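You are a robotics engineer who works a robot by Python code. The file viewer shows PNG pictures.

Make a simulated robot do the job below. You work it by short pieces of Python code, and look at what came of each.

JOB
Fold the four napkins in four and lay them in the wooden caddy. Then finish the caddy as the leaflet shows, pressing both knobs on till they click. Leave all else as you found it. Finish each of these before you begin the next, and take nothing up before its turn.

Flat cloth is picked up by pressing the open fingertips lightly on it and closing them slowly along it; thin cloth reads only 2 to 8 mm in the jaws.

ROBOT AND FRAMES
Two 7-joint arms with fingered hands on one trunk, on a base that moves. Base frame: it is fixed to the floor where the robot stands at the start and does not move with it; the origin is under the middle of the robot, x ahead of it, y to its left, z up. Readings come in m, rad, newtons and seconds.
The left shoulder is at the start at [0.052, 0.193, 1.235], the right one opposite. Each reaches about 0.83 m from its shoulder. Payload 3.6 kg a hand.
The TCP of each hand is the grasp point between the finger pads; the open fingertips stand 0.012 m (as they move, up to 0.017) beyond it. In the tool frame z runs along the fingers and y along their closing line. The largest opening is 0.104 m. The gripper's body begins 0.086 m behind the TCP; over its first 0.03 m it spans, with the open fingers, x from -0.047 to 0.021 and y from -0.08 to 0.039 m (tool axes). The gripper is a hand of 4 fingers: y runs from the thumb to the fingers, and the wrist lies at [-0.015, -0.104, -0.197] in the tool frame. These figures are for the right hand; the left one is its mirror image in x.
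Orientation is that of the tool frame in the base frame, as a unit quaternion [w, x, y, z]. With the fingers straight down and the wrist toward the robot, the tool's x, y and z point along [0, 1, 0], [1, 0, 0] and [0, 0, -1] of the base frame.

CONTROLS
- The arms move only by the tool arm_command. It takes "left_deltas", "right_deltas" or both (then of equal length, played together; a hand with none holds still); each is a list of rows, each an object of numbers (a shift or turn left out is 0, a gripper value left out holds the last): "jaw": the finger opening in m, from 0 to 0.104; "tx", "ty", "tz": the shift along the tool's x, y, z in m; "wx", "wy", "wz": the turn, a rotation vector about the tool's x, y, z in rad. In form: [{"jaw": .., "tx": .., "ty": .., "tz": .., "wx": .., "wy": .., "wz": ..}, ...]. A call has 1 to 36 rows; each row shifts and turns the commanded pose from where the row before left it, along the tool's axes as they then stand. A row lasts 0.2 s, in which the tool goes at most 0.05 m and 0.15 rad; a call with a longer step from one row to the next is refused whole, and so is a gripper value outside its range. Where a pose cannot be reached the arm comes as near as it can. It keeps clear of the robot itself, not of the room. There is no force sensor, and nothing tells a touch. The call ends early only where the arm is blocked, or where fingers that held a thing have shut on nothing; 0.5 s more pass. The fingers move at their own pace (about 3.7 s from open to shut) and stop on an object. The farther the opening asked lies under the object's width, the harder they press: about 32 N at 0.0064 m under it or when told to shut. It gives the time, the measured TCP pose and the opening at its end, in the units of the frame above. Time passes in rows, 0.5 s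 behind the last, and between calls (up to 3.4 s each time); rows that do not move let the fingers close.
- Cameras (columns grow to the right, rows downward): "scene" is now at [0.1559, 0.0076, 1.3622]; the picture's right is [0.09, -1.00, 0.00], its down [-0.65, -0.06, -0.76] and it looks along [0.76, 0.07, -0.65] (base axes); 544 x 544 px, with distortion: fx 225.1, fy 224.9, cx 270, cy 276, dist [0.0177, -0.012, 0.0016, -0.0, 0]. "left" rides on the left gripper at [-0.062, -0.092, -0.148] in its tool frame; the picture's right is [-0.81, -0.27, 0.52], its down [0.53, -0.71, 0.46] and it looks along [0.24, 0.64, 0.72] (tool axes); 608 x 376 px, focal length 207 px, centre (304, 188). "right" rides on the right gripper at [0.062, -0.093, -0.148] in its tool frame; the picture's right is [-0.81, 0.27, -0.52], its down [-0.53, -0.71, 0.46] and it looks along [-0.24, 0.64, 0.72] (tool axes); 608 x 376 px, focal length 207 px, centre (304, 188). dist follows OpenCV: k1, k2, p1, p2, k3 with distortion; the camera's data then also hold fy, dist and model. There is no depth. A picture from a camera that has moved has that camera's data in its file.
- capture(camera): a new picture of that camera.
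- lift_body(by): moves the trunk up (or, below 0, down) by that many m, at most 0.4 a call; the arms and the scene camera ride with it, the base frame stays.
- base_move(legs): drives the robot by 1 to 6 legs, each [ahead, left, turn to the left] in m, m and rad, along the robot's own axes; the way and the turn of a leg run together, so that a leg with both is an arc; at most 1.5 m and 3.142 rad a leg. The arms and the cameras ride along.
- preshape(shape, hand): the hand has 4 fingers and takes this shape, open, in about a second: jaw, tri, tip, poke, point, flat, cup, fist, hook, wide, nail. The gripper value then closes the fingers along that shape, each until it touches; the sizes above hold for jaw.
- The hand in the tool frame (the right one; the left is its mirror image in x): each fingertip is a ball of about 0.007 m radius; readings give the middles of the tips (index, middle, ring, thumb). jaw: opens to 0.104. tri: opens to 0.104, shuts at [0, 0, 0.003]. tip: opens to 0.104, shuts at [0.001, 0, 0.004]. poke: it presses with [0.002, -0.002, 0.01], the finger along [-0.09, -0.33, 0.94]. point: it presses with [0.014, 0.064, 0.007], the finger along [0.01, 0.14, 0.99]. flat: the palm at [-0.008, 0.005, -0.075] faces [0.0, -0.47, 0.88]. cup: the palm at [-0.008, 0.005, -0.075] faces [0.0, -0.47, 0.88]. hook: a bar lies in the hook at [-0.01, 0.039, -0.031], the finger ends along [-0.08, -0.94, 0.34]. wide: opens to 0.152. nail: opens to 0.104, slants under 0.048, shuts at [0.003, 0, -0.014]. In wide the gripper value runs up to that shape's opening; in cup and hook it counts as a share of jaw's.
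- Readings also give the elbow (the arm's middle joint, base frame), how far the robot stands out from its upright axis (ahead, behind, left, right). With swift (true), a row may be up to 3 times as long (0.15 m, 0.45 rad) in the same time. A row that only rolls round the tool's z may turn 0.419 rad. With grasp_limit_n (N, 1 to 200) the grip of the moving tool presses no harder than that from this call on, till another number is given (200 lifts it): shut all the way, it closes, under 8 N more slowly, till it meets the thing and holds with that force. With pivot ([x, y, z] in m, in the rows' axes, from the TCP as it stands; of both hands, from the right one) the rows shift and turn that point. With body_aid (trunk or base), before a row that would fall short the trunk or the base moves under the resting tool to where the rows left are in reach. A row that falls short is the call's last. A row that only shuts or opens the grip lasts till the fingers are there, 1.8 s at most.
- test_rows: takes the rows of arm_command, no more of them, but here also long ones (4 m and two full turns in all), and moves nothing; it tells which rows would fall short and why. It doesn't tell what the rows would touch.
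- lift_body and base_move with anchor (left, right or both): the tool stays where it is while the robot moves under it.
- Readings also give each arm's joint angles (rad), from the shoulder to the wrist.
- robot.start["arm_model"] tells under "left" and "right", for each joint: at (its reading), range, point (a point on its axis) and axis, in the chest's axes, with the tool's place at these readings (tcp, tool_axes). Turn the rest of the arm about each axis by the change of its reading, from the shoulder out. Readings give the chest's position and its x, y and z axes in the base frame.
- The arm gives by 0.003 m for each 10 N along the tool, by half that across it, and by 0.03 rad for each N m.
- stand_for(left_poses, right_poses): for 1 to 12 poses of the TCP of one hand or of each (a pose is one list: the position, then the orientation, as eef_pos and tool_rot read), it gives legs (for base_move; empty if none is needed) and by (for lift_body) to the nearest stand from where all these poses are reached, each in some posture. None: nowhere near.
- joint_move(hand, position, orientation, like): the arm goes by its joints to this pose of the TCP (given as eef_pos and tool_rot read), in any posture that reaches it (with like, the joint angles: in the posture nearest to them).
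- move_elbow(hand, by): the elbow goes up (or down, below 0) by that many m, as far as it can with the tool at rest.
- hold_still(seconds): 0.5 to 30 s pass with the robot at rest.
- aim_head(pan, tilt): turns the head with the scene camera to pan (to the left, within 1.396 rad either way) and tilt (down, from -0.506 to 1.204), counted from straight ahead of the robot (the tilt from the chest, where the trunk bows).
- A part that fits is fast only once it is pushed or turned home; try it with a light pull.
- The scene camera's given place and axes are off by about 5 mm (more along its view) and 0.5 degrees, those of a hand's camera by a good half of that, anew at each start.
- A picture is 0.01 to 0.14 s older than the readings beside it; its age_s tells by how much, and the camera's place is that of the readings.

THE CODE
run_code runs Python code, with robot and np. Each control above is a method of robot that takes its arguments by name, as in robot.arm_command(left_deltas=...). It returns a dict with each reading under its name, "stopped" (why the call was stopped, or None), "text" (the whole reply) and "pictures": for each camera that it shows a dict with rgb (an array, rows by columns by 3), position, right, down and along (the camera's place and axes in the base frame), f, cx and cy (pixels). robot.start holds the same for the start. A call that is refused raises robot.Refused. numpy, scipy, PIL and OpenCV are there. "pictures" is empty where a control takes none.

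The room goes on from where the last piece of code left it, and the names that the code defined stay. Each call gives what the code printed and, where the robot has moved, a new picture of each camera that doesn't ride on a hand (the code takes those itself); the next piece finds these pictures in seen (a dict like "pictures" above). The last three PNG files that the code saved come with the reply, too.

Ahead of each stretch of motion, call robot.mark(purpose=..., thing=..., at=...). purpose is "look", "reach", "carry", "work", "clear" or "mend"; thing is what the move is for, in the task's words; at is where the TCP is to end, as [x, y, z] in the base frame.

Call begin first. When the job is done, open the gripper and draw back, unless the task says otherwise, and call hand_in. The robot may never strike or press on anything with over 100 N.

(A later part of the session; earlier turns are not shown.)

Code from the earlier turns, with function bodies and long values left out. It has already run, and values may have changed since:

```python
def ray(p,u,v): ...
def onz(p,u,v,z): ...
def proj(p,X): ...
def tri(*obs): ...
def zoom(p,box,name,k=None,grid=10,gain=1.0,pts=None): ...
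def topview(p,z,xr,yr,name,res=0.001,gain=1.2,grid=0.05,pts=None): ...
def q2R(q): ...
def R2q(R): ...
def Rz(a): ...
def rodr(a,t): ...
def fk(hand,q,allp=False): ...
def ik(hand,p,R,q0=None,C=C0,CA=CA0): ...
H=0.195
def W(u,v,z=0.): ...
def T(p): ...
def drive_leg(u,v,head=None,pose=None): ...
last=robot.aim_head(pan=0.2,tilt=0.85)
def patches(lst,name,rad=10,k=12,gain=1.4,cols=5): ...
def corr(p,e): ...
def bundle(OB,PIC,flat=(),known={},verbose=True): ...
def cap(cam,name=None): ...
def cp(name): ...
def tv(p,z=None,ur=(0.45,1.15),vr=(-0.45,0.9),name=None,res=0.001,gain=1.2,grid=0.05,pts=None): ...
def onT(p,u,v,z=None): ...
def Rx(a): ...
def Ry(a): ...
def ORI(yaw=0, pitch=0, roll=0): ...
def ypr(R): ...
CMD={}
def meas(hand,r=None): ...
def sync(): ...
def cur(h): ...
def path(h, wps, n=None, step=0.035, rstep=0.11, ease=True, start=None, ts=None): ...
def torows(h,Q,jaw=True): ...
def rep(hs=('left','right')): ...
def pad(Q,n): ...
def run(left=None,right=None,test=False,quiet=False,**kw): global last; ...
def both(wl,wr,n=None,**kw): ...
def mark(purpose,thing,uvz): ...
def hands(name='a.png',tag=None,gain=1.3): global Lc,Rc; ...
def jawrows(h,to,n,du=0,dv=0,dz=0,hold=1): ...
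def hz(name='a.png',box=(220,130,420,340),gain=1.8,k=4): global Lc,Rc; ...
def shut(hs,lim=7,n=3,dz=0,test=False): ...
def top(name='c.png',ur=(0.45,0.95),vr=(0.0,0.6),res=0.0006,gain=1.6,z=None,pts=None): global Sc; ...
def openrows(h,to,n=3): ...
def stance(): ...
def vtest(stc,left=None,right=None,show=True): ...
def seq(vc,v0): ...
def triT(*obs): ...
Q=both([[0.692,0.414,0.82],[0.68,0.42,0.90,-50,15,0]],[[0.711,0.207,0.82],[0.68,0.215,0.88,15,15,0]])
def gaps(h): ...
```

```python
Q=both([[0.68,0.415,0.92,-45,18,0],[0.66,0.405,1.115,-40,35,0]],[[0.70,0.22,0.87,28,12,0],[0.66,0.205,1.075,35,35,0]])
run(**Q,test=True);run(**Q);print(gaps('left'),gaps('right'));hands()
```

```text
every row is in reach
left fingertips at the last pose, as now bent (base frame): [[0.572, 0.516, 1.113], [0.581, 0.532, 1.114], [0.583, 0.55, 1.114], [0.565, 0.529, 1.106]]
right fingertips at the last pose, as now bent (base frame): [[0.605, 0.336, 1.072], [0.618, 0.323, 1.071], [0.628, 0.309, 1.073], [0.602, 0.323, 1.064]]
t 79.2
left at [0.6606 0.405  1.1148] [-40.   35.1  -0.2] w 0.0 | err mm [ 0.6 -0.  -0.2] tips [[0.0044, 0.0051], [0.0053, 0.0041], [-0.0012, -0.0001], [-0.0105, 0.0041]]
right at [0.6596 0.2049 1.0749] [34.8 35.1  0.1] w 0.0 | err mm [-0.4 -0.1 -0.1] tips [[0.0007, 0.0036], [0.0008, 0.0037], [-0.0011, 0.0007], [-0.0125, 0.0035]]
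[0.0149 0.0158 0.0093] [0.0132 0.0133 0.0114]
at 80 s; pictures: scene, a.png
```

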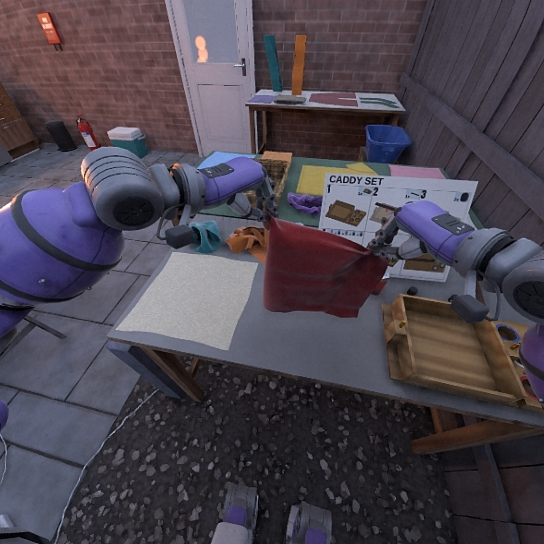

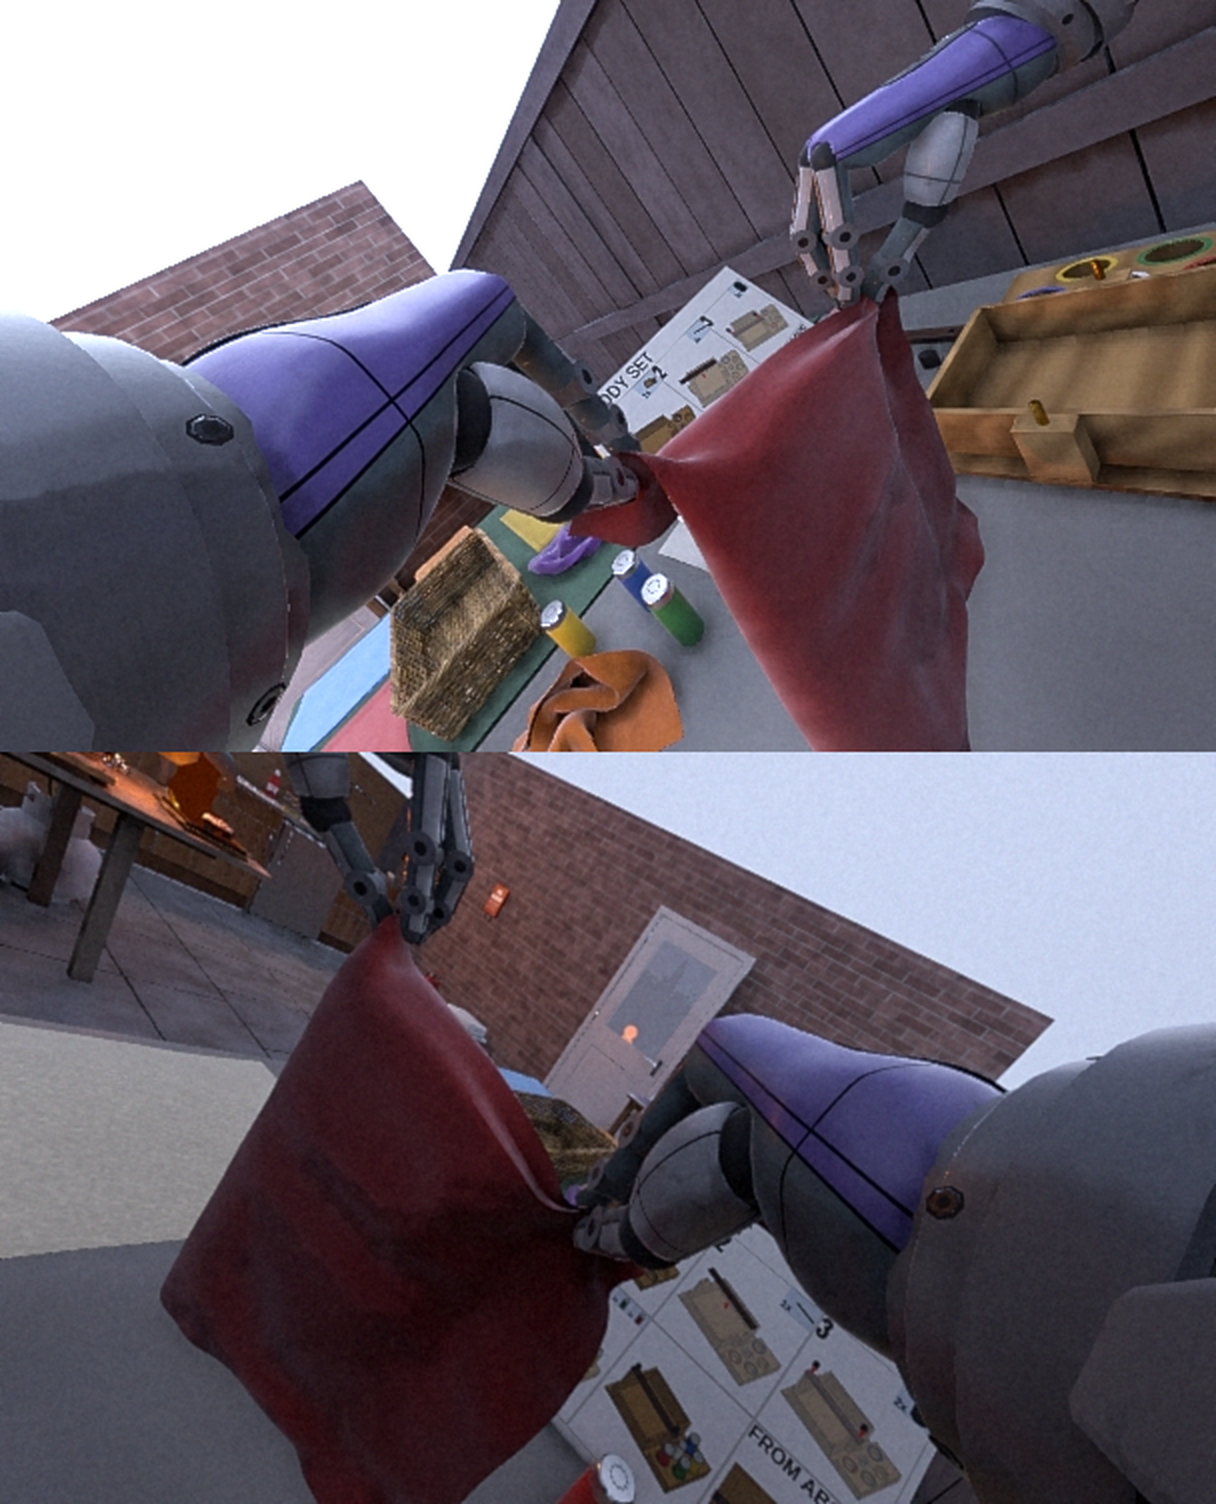

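```python
Sc=cap('scene');zoom(Sc,(240,195,410,335),'a.png',grid=0,gain=2.0)
zoom(Rc,(60,60,330,376),'b.png',grid=0,gain=3.0)
```

```text
at 82 s; pictures: a.png, b.png
```

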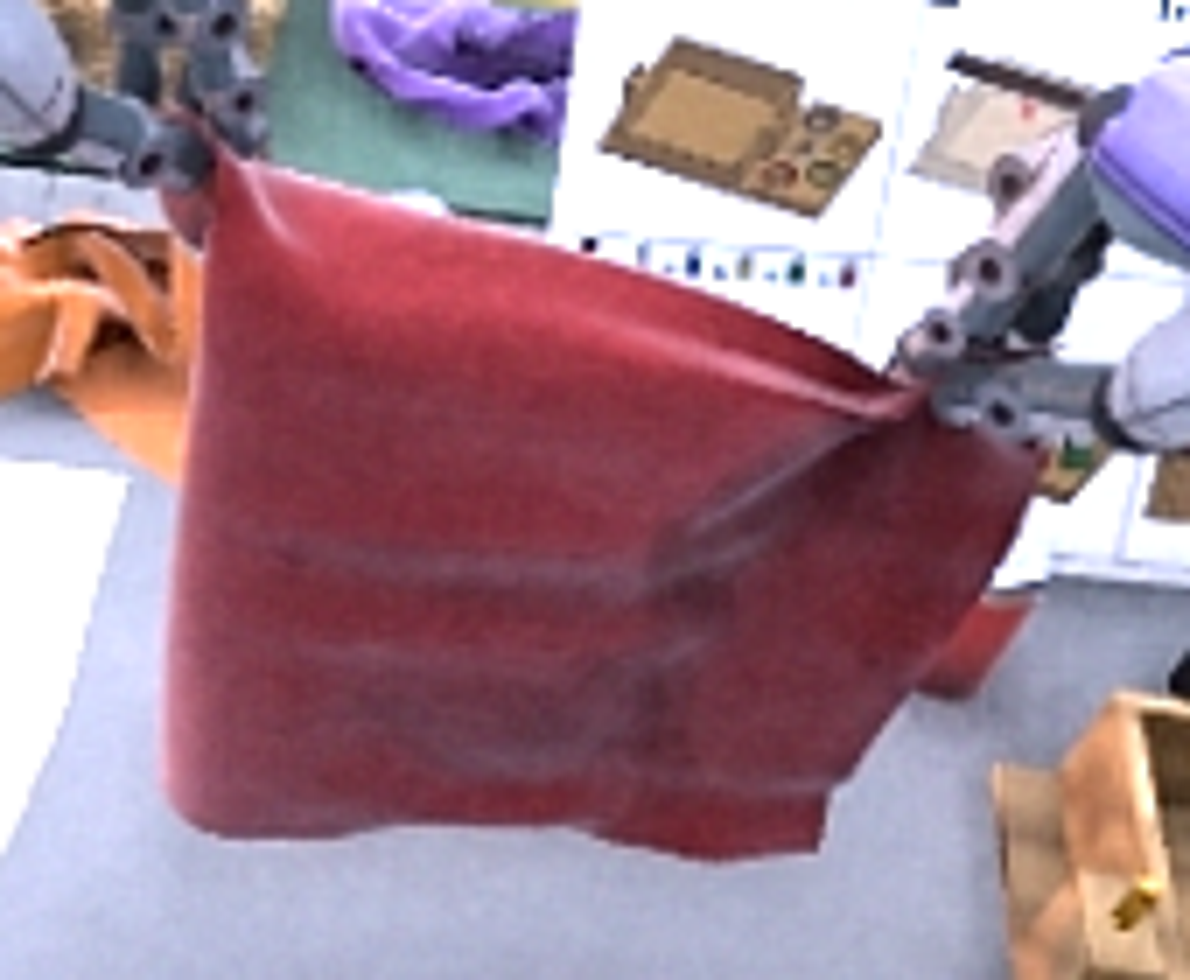

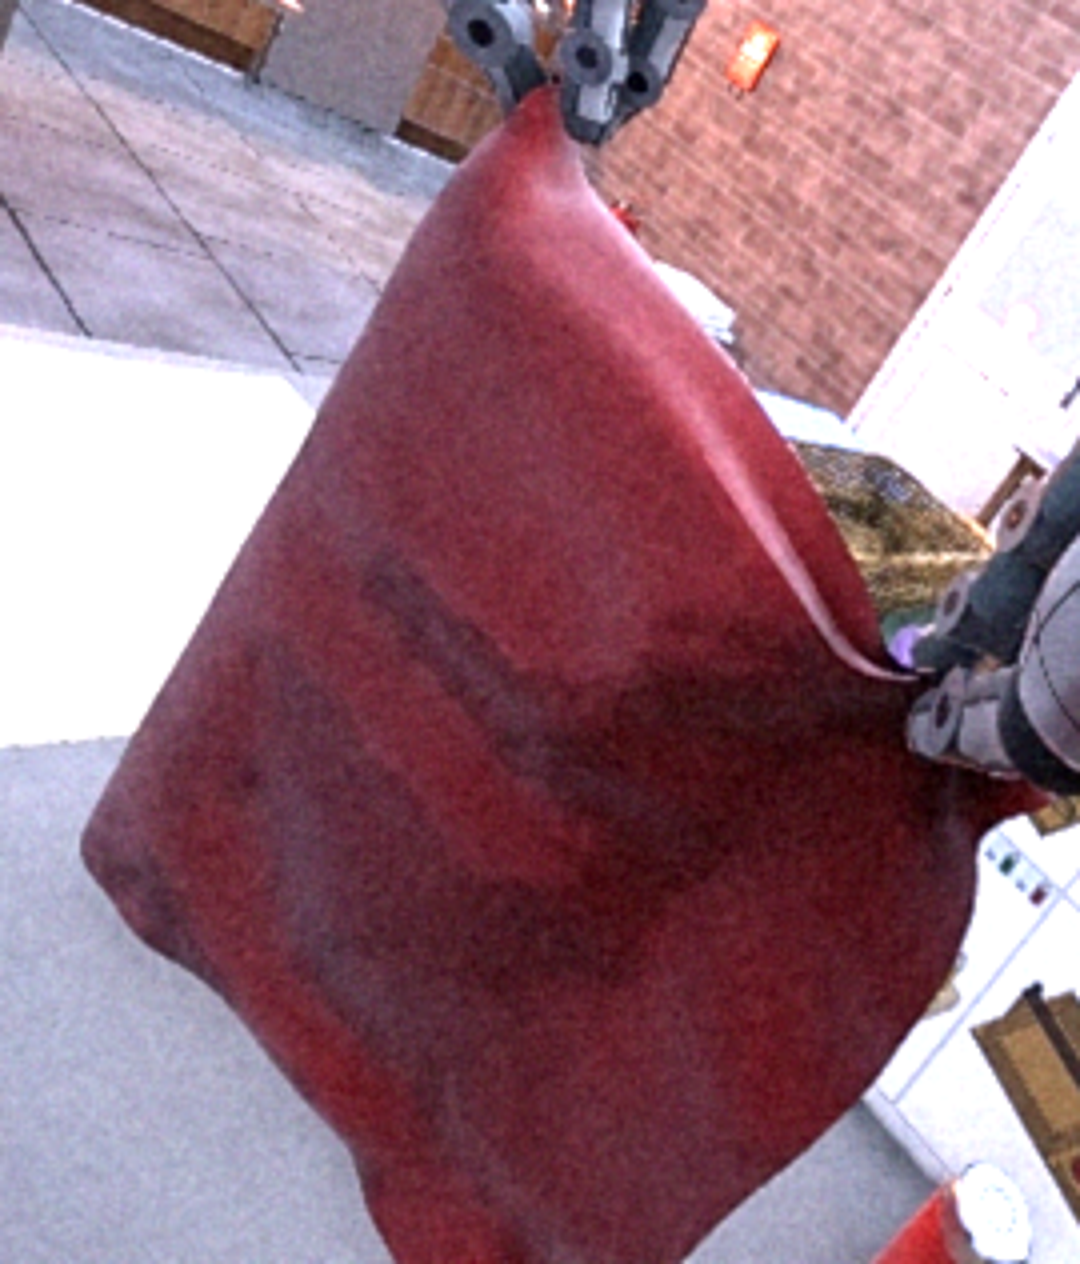

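```python
wl=[[0.57,0.41,1.115,-40,35,0,0],[0.475,0.42,1.10,-45,30,0,0],[0.49,0.42,1.04,-40,30,0,0],[0.62,0.39,0.90,-40,25,0,0],[0.77,0.375,0.81,-50,20,0,0]]
wr=[[0.57,0.21,1.075,35,35,0,0],[0.49,0.22,1.06,45,30,0,0],[0.50,0.22,1.0,40,30,0,0],[0.60,0.19,0.88,25,20,0,0],[0.72,0.175,0.81,10,10,0,0]]
for ub in (0.03,0.06,0.09):
    print(ub);vtest([ub,0.30,0],left=wl,right=wr)
```

```text
0.03
left hand would fall short: row 5 (row 5: the arm is stretched; short by 0.047 m and 0.052 rad; the last pose is in reach with the trunk moved by -0.2 m; with body_aid the robot looks for a place from which the rows are in reach)
0.06
left hand would fall short: row 5 (row 5: the arm is stretched; short by 0.022 m and 0.017 rad; the last pose is in reach with the trunk moved by -0.15 m; with body_aid the robot looks for a place from which the rows are in reach)
0.09
left hand would fall short: row 2, 3 (row 2: joint 4 at its end (1 is at the shoulder); short by 0.026 m and 0.035 rad; another posture of the arm reaches the last pose; with body_aid the robot looks for a place from which the rows are in reach)
right hand would fall short: row 2 (row 2: joint 4 at its end (1 is at the shoulder); short by 0.012 m and 0.017 rad; another posture of the arm reaches the last pose; with body_aid the robot looks for a place from which the rows are in reach)
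at 82 s; pictures: scene
```

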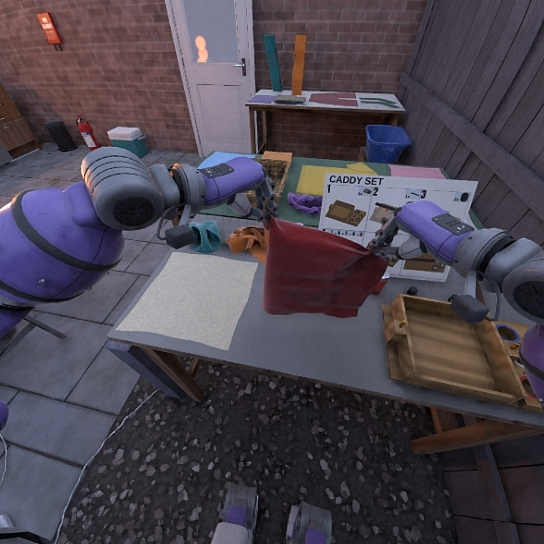

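```python
def drive(u,v,hd=0,**kw):
    global last
    J={h:CMD[h][2] for h in CMD}
    leg=drive_leg(u,v,H+np.radians(hd));last=robot.base_move(legs=[leg],**kw);sync()
    for h in J: CMD[h][2]=J[h]
    print('stopped',last['stopped'],'stance',stance().round(3),'t',last['t'])
mark('carry','red napkin',[0.48,0.22,1.03])
drive(0.065,0.30)
Q=both([[0.475,0.425,1.10,-40,30,0],[0.475,0.425,1.06,-35,30,0]],[[0.49,0.225,1.06,42,30,0],[0.49,0.225,1.02,40,30,0]])
run(**Q,test=True);run(**Q);hands();Sc=cap('scene');zoom(Sc,(180,200,460,440),'b.png',grid=0,gain=1.8)
```

```text
stopped None stance [ 0.068  0.301 -0.057] t 83.4
left hand would fall short: row 3, 4, 5, 6 (row 3: joint 4 at its end (1 is at the shoulder); short by 0.005 m and 0.0 rad; the last pose is in reach with the trunk moved by 0.05 m; with body_aid the robot looks for a place from which the rows are in reach)
left fingertips at the last pose, as now bent (base frame): [[0.387, 0.501, 1.057], [0.394, 0.517, 1.059], [0.395, 0.535, 1.059], [0.378, 0.513, 1.051]]
right fingertips at the last pose, as now bent (base frame): [[0.434, 0.321, 1.017], [0.447, 0.311, 1.016], [0.459, 0.298, 1.018], [0.432, 0.309, 1.01]]
t 84.9
left at [0.4887 0.4226 1.1077] [-40.2  30.7   0.1] w 0.0 | err mm [13.7 -2.4 47.7] tips [[0.0044, 0.0051], [0.0053, 0.0041], [-0.0012, -0.0001], [-0.0105, 0.0041]]
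right at [0.4958 0.2233 1.0654] [41.4 30.5 -0.1] w 0.0 | err mm [ 5.8 -1.7 45.4] tips [[-0.0004, 0.0021], [0.0008, 0.0037], [-0.0011, 0.0007], [-0.0125, 0.0035]]
at 87 s; pictures: scene, a.png, b.png
```

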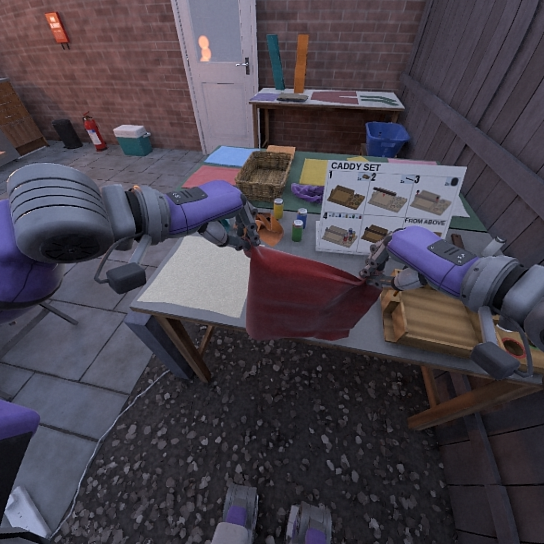

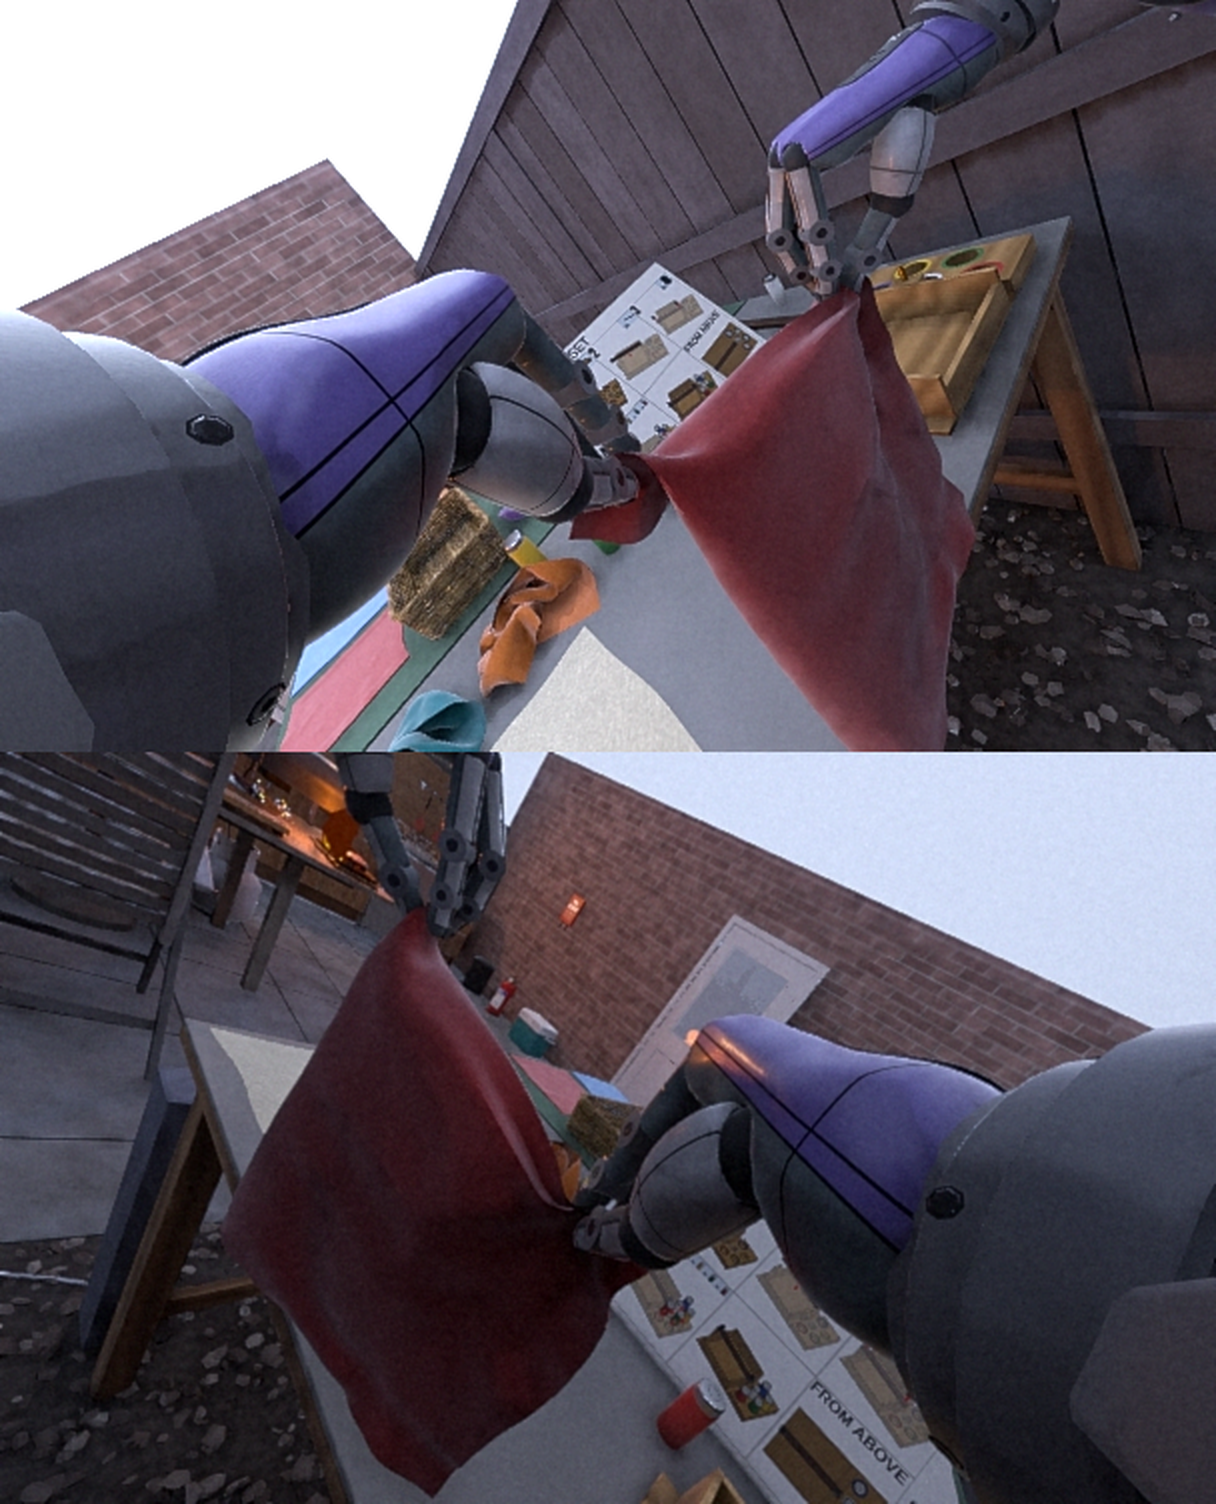

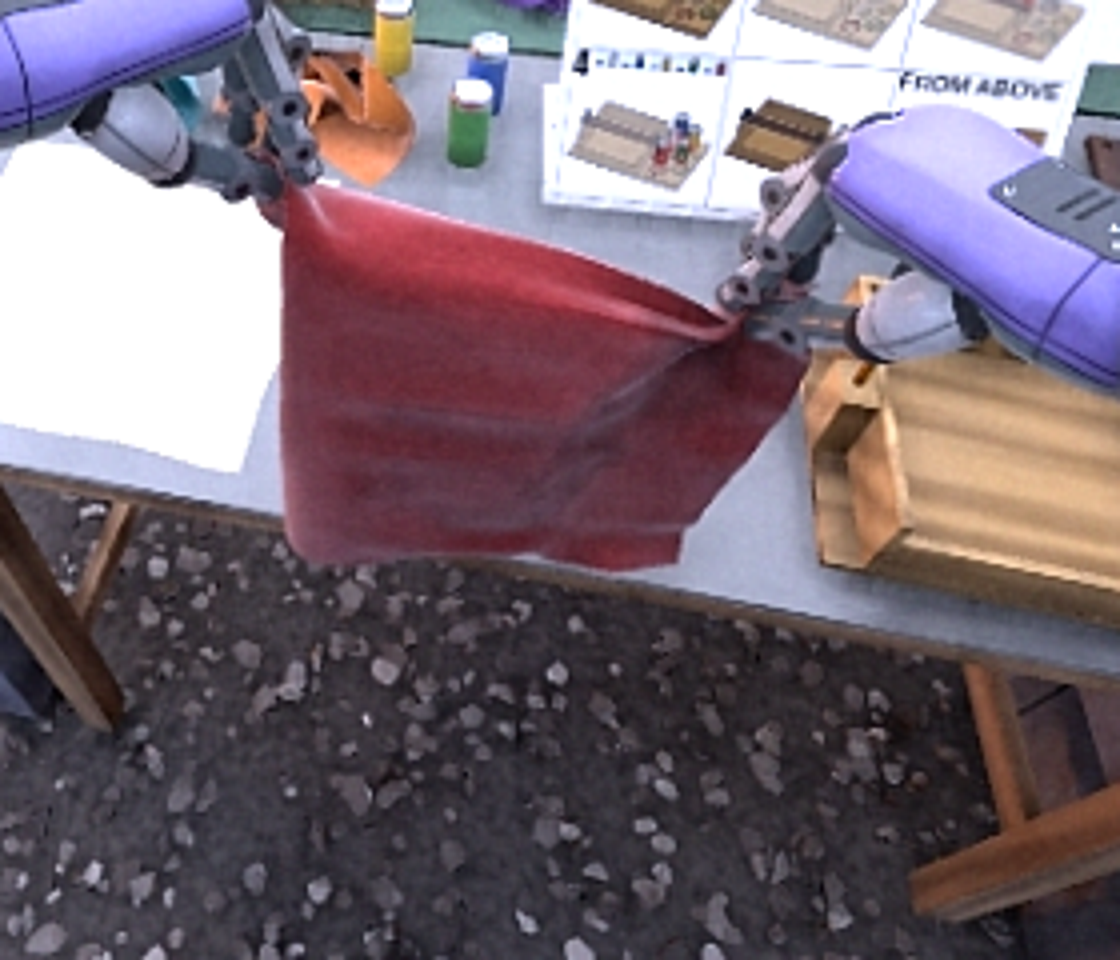

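```python
def resync():
    J={h:CMD[h][2] for h in CMD};sync()
    for h in J: CMD[h][2]=J[h]
print(last['text'][:300]);resync()
_run=run
def run(left=None,right=None,test=False,quiet=False,**kw):
    global last
    Qs={h:np.array(Q) for h,Q in(('left',left),('right',right)) if Q is not None}
    n=max(len(Q) for Q in Qs.values());Qs={h:pad(Q,n) for h,Q in Qs.items()}
    if test or kw.pop('check',True):
        idx=np.unique(np.r_[np.linspace(0,n-1,min(n,36)).round().astype(int)])
        args={h+'_deltas':torows(h,Q[idx])[0] for h,Q in Qs.items()}
        t=robot.test_rows(**args)['text'];t='\n'.join(l for l in t.split('\n') if 'fingertips at' not in l)
        if test: print(t);return 'short' not in t
        if 'short' in t: print('NOT RUN:',t);raise RuntimeError('unreachable')
    for i in range(0,n,36):
        args={};new={}
        for h,Q in Qs.items(): args[h+'_deltas'],new[h]=torows(h,Q[i:i+36])
        last=robot.arm_command(**args,**kw);CMD.update(new)
        bad=max(np.linalg.norm(meas(h)[0]-CMD[h][0]) for h in Qs)>0.012
        if last['stopped'] or bad:
            print('STOPPED',last['stopped'],last['text'].split('t: ')[0][:400]);rep(Qs);resync();raise RuntimeError('stopped')
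    if not quiet: print('t',last['t']);rep(Qs)
    return True
print('BR',triT((Sc,350,340.5),(Rc,217,371)),'BL fold',triT((Sc,254,338),(Rc,113,243)))
Q=both([[0.485,0.425,1.09,-44,30,0],[0.485,0.42,1.035,-44,30,0]],[[0.46,0.225,1.055,55,28,0],[0.46,0.22,0.99,52,28,0]]);run(**Q,test=True)
```

```text
t: 84.9
left_eef_pos: [0.3976, 0.5093, 1.1077]
left_tool_rot: [0.228, 0.831, 0.489, 0.135]
left_width: 0.0
left_shape: jaw
left_fingertips: [[-0.0067, 0.0044, 0.0051], [0.0108, 0.0053, 0.0041], [0.0277, -0.0012, -0.0001], [0.0007, -0.0105, 0.0041]]
left_joint angles: [0.78, 1.169, -0.312, 2.512, 0.9
BR (array([0.4961, 0.194 , 0.8467]), [0.0107, 0.0107]) BL fold (array([0.4573, 0.4235, 0.8234]), [0.0022, 0.0022])
every row is in reach
at 90 s; pictures: scene
```

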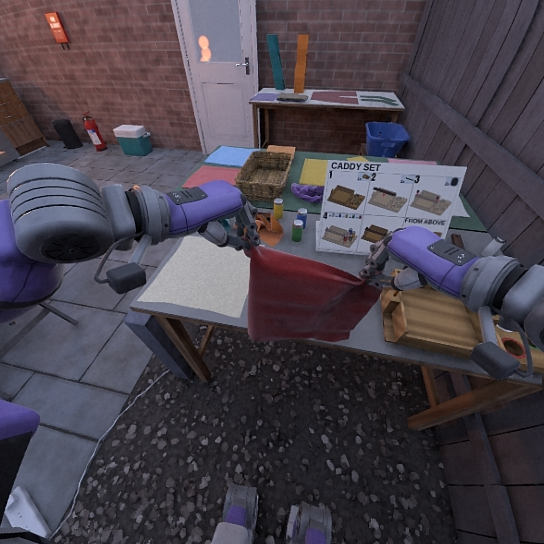

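```python
Q=both([[0.485,0.43,1.09,-44,30,0],[0.487,0.43,1.035,-44,30,0],[0.53,0.385,0.995,-38,30,0],[0.62,0.37,0.93,-30,25,0]],
       [[0.46,0.23,1.055,55,28,0],[0.46,0.23,0.99,52,28,0],[0.50,0.185,0.96,40,28,0],[0.585,0.17,0.905,25,22,0]],n=16)
run(**Q);hands();Sc=cap('scene');zoom(Sc,(180,200,460,440),'b.png',grid=0,gain=1.8)
```

```text
t 93.7
left at [0.6195 0.3699 0.9296] [-30.   25.1   0.1] w 0.0 | err mm [-0.5 -0.1 -0.4] tips [[0.0044, 0.0036], [0.0053, 0.0054], [-0.0012, -0.0001], [-0.0105, 0.0041]]
right at [0.5847 0.1713 0.9043] [25.3 21.6  0.2] w 0.0 | err mm [-0.3  1.3 -0.7] tips [[0.0008, 0.0031], [0.0008, 0.0037], [-0.0011, 0.0007], [-0.0125, 0.0035]]
at 94 s; pictures: scene, a.png, b.png
```

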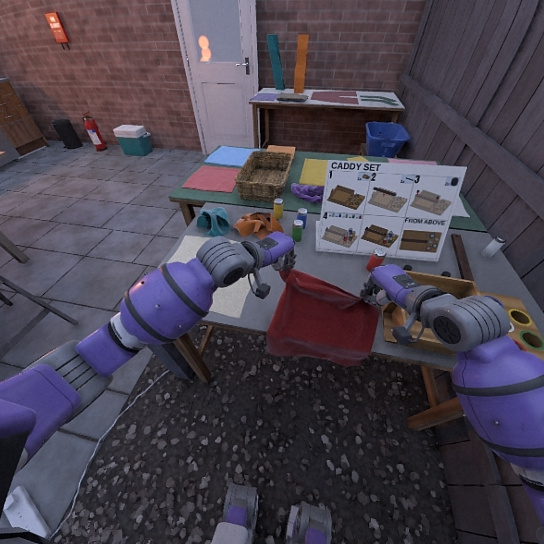

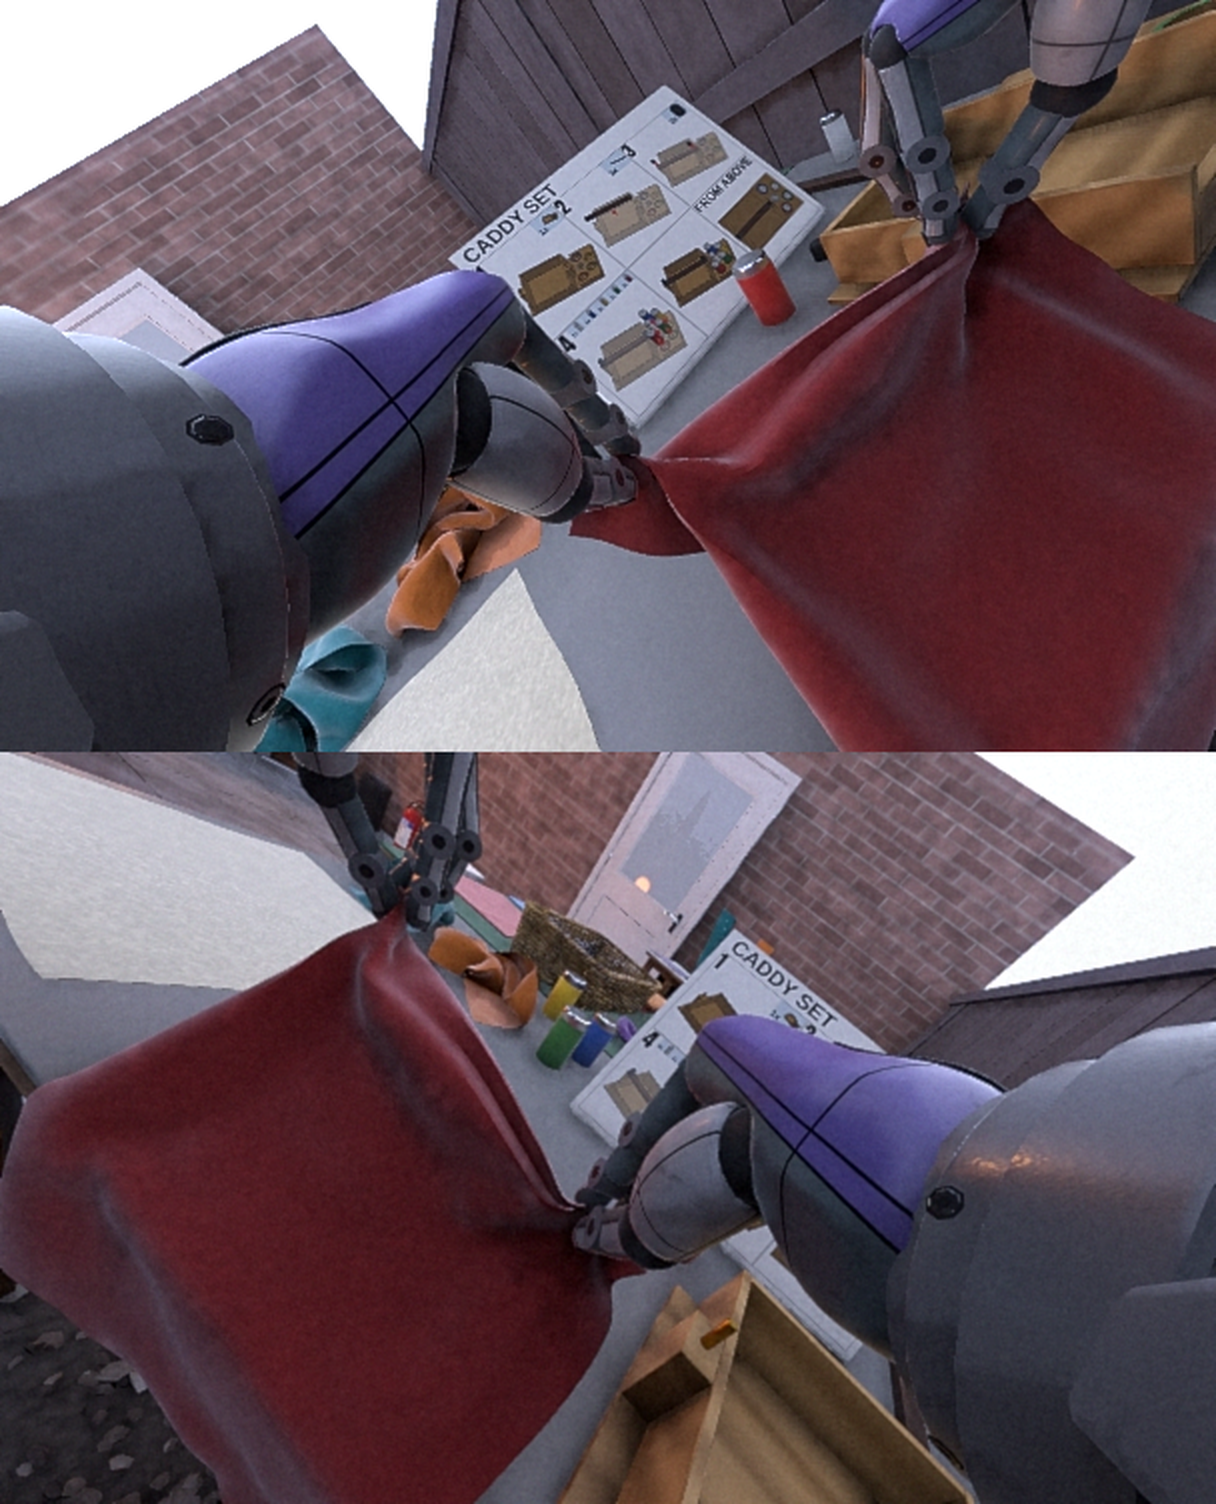

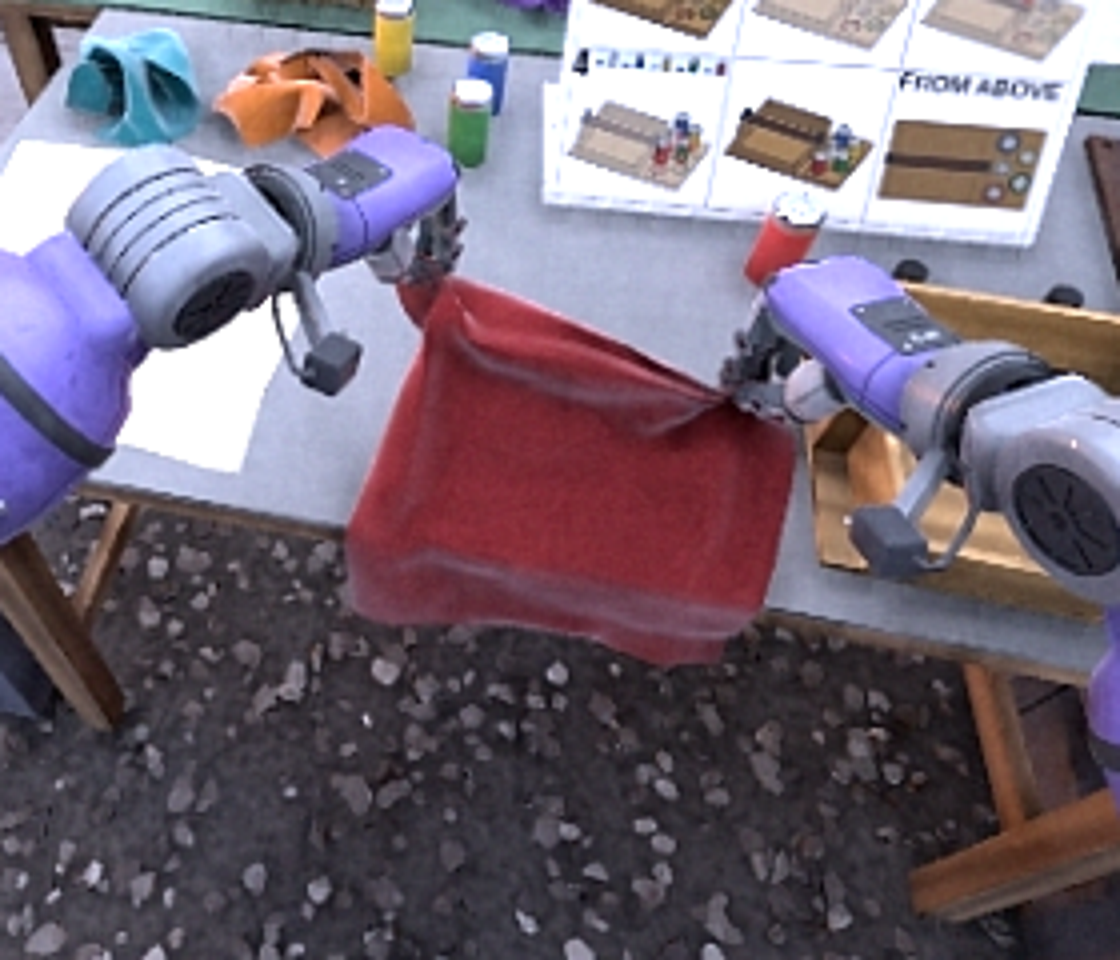

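```python
Q=both([[0.68,0.37,0.87,-28,22,0],[0.735,0.37,0.815,-25,20,0]],[[0.64,0.17,0.86,20,18,0],[0.70,0.172,0.815,12,14,0]],n=9)
run(**Q);hands();top(ur=(0.40,0.90))
```

```text
t 96.3
left at [0.7335 0.3705 0.8144] [-24.9  20.   -0.2] w 0.0 | err mm [-1.5  0.5 -0.6] tips [[0.0044, 0.0036], [0.0054, 0.004], [-0.0012, -0.0001], [-0.0105, 0.0041]]
right at [0.6986 0.1741 0.8153] [12.1 14.   0.1] w 0.0 | err mm [-1.4  2.1  0.3] tips [[0.0008, 0.0031], [0.0008, 0.0037], [-0.0011, 0.0007], [-0.0125, 0.0035]]
at 97 s; pictures: scene, a.png, c.png
```

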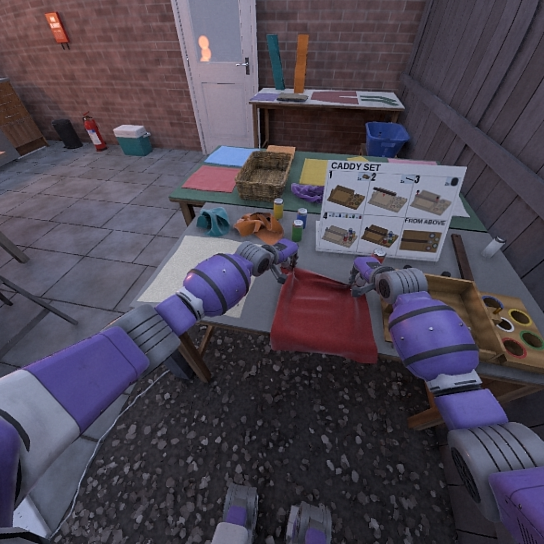

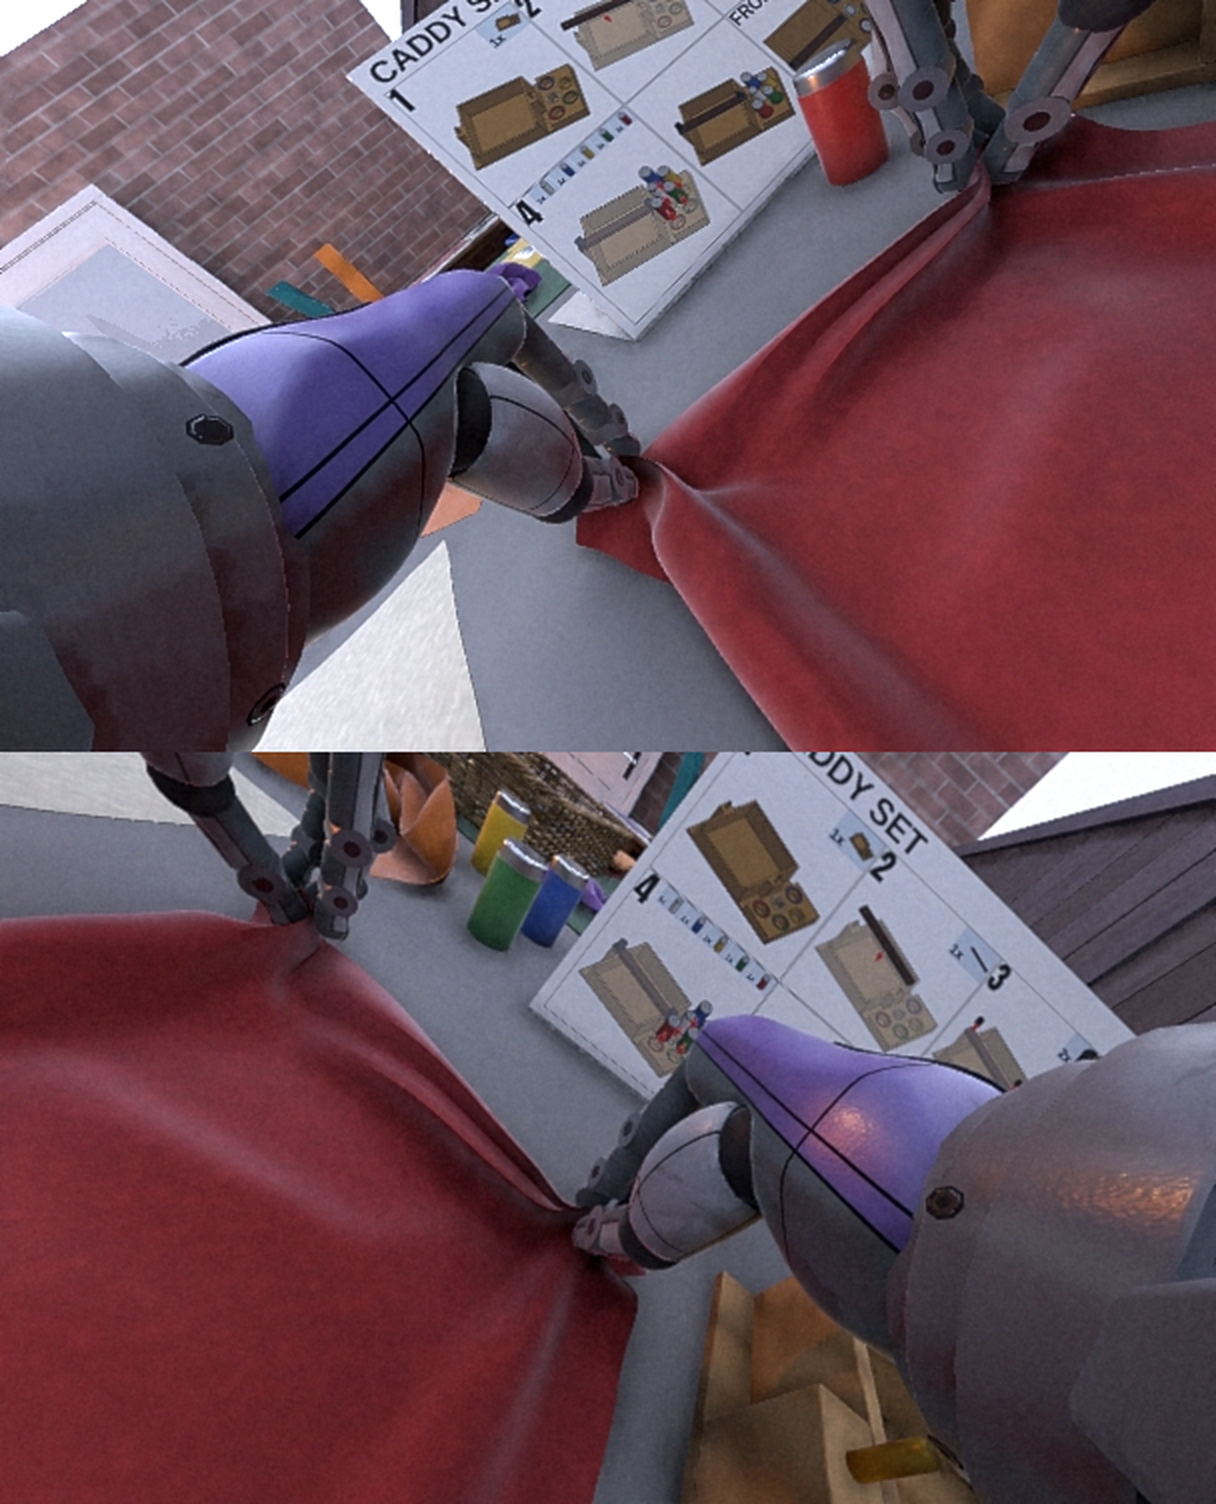

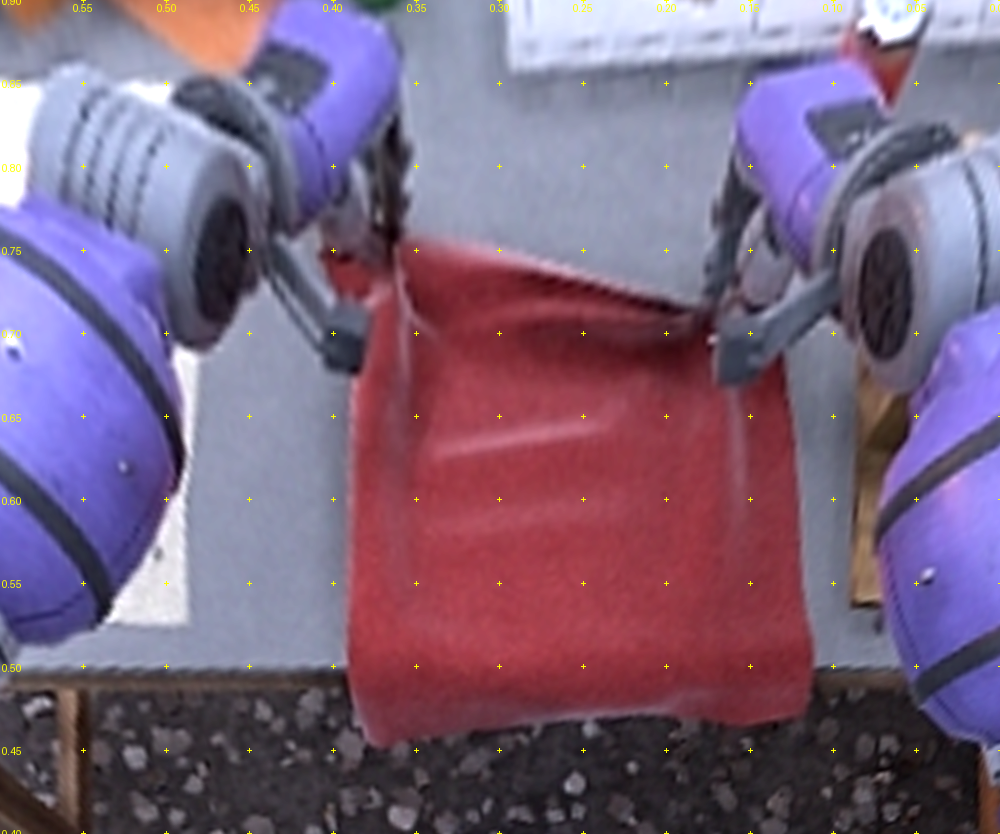

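```python
run(**both([[0.748,0.37,0.812]],[[0.705,0.172,0.812]],n=2),quiet=True)
mark('clear','red napkin',[0.70,0.172,0.87])
run(left=openrows('left',0.045,1),right=openrows('right',0.045,1),quiet=True)
mark('reach','red napkin',[0.44,0.125,0.80])
Q=both([[0.73,0.375,0.86,-25,22,0],[0.55,0.39,0.88,-28,38,0,0.06],[0.45,0.395,0.85,-30,46,0],[0.435,0.395,0.805,-30,50,0]],
       [[0.69,0.172,0.865,14,16,0],[0.54,0.15,0.89,20,34,0,0.06],[0.45,0.125,0.85,24,46,0],[0.435,0.12,0.805,25,50,0]])
run(**Q);hands();top(ur=(0.40,0.90))
```

```text
t 102.9
left at [0.4338 0.3945 0.8051] [-29.9  49.9  -0.1] w 0.0587 | err mm [-1.2 -0.5  0.1] tips [[0.0372, 0.0047], [0.0365, 0.0031], [0.0373, -0.0006], [-0.0372, 0.0031]]
right at [0.4343 0.1206 0.8057] [25.4 49.9 -0.2] w 0.0583 | err mm [-0.7  0.6  0.7] tips [[0.0372, 0.0038], [0.0368, 0.0039], [0.0369, -0.0003], [-0.0367, 0.0021]]
at 103 s; pictures: scene, a.png, c.png
```

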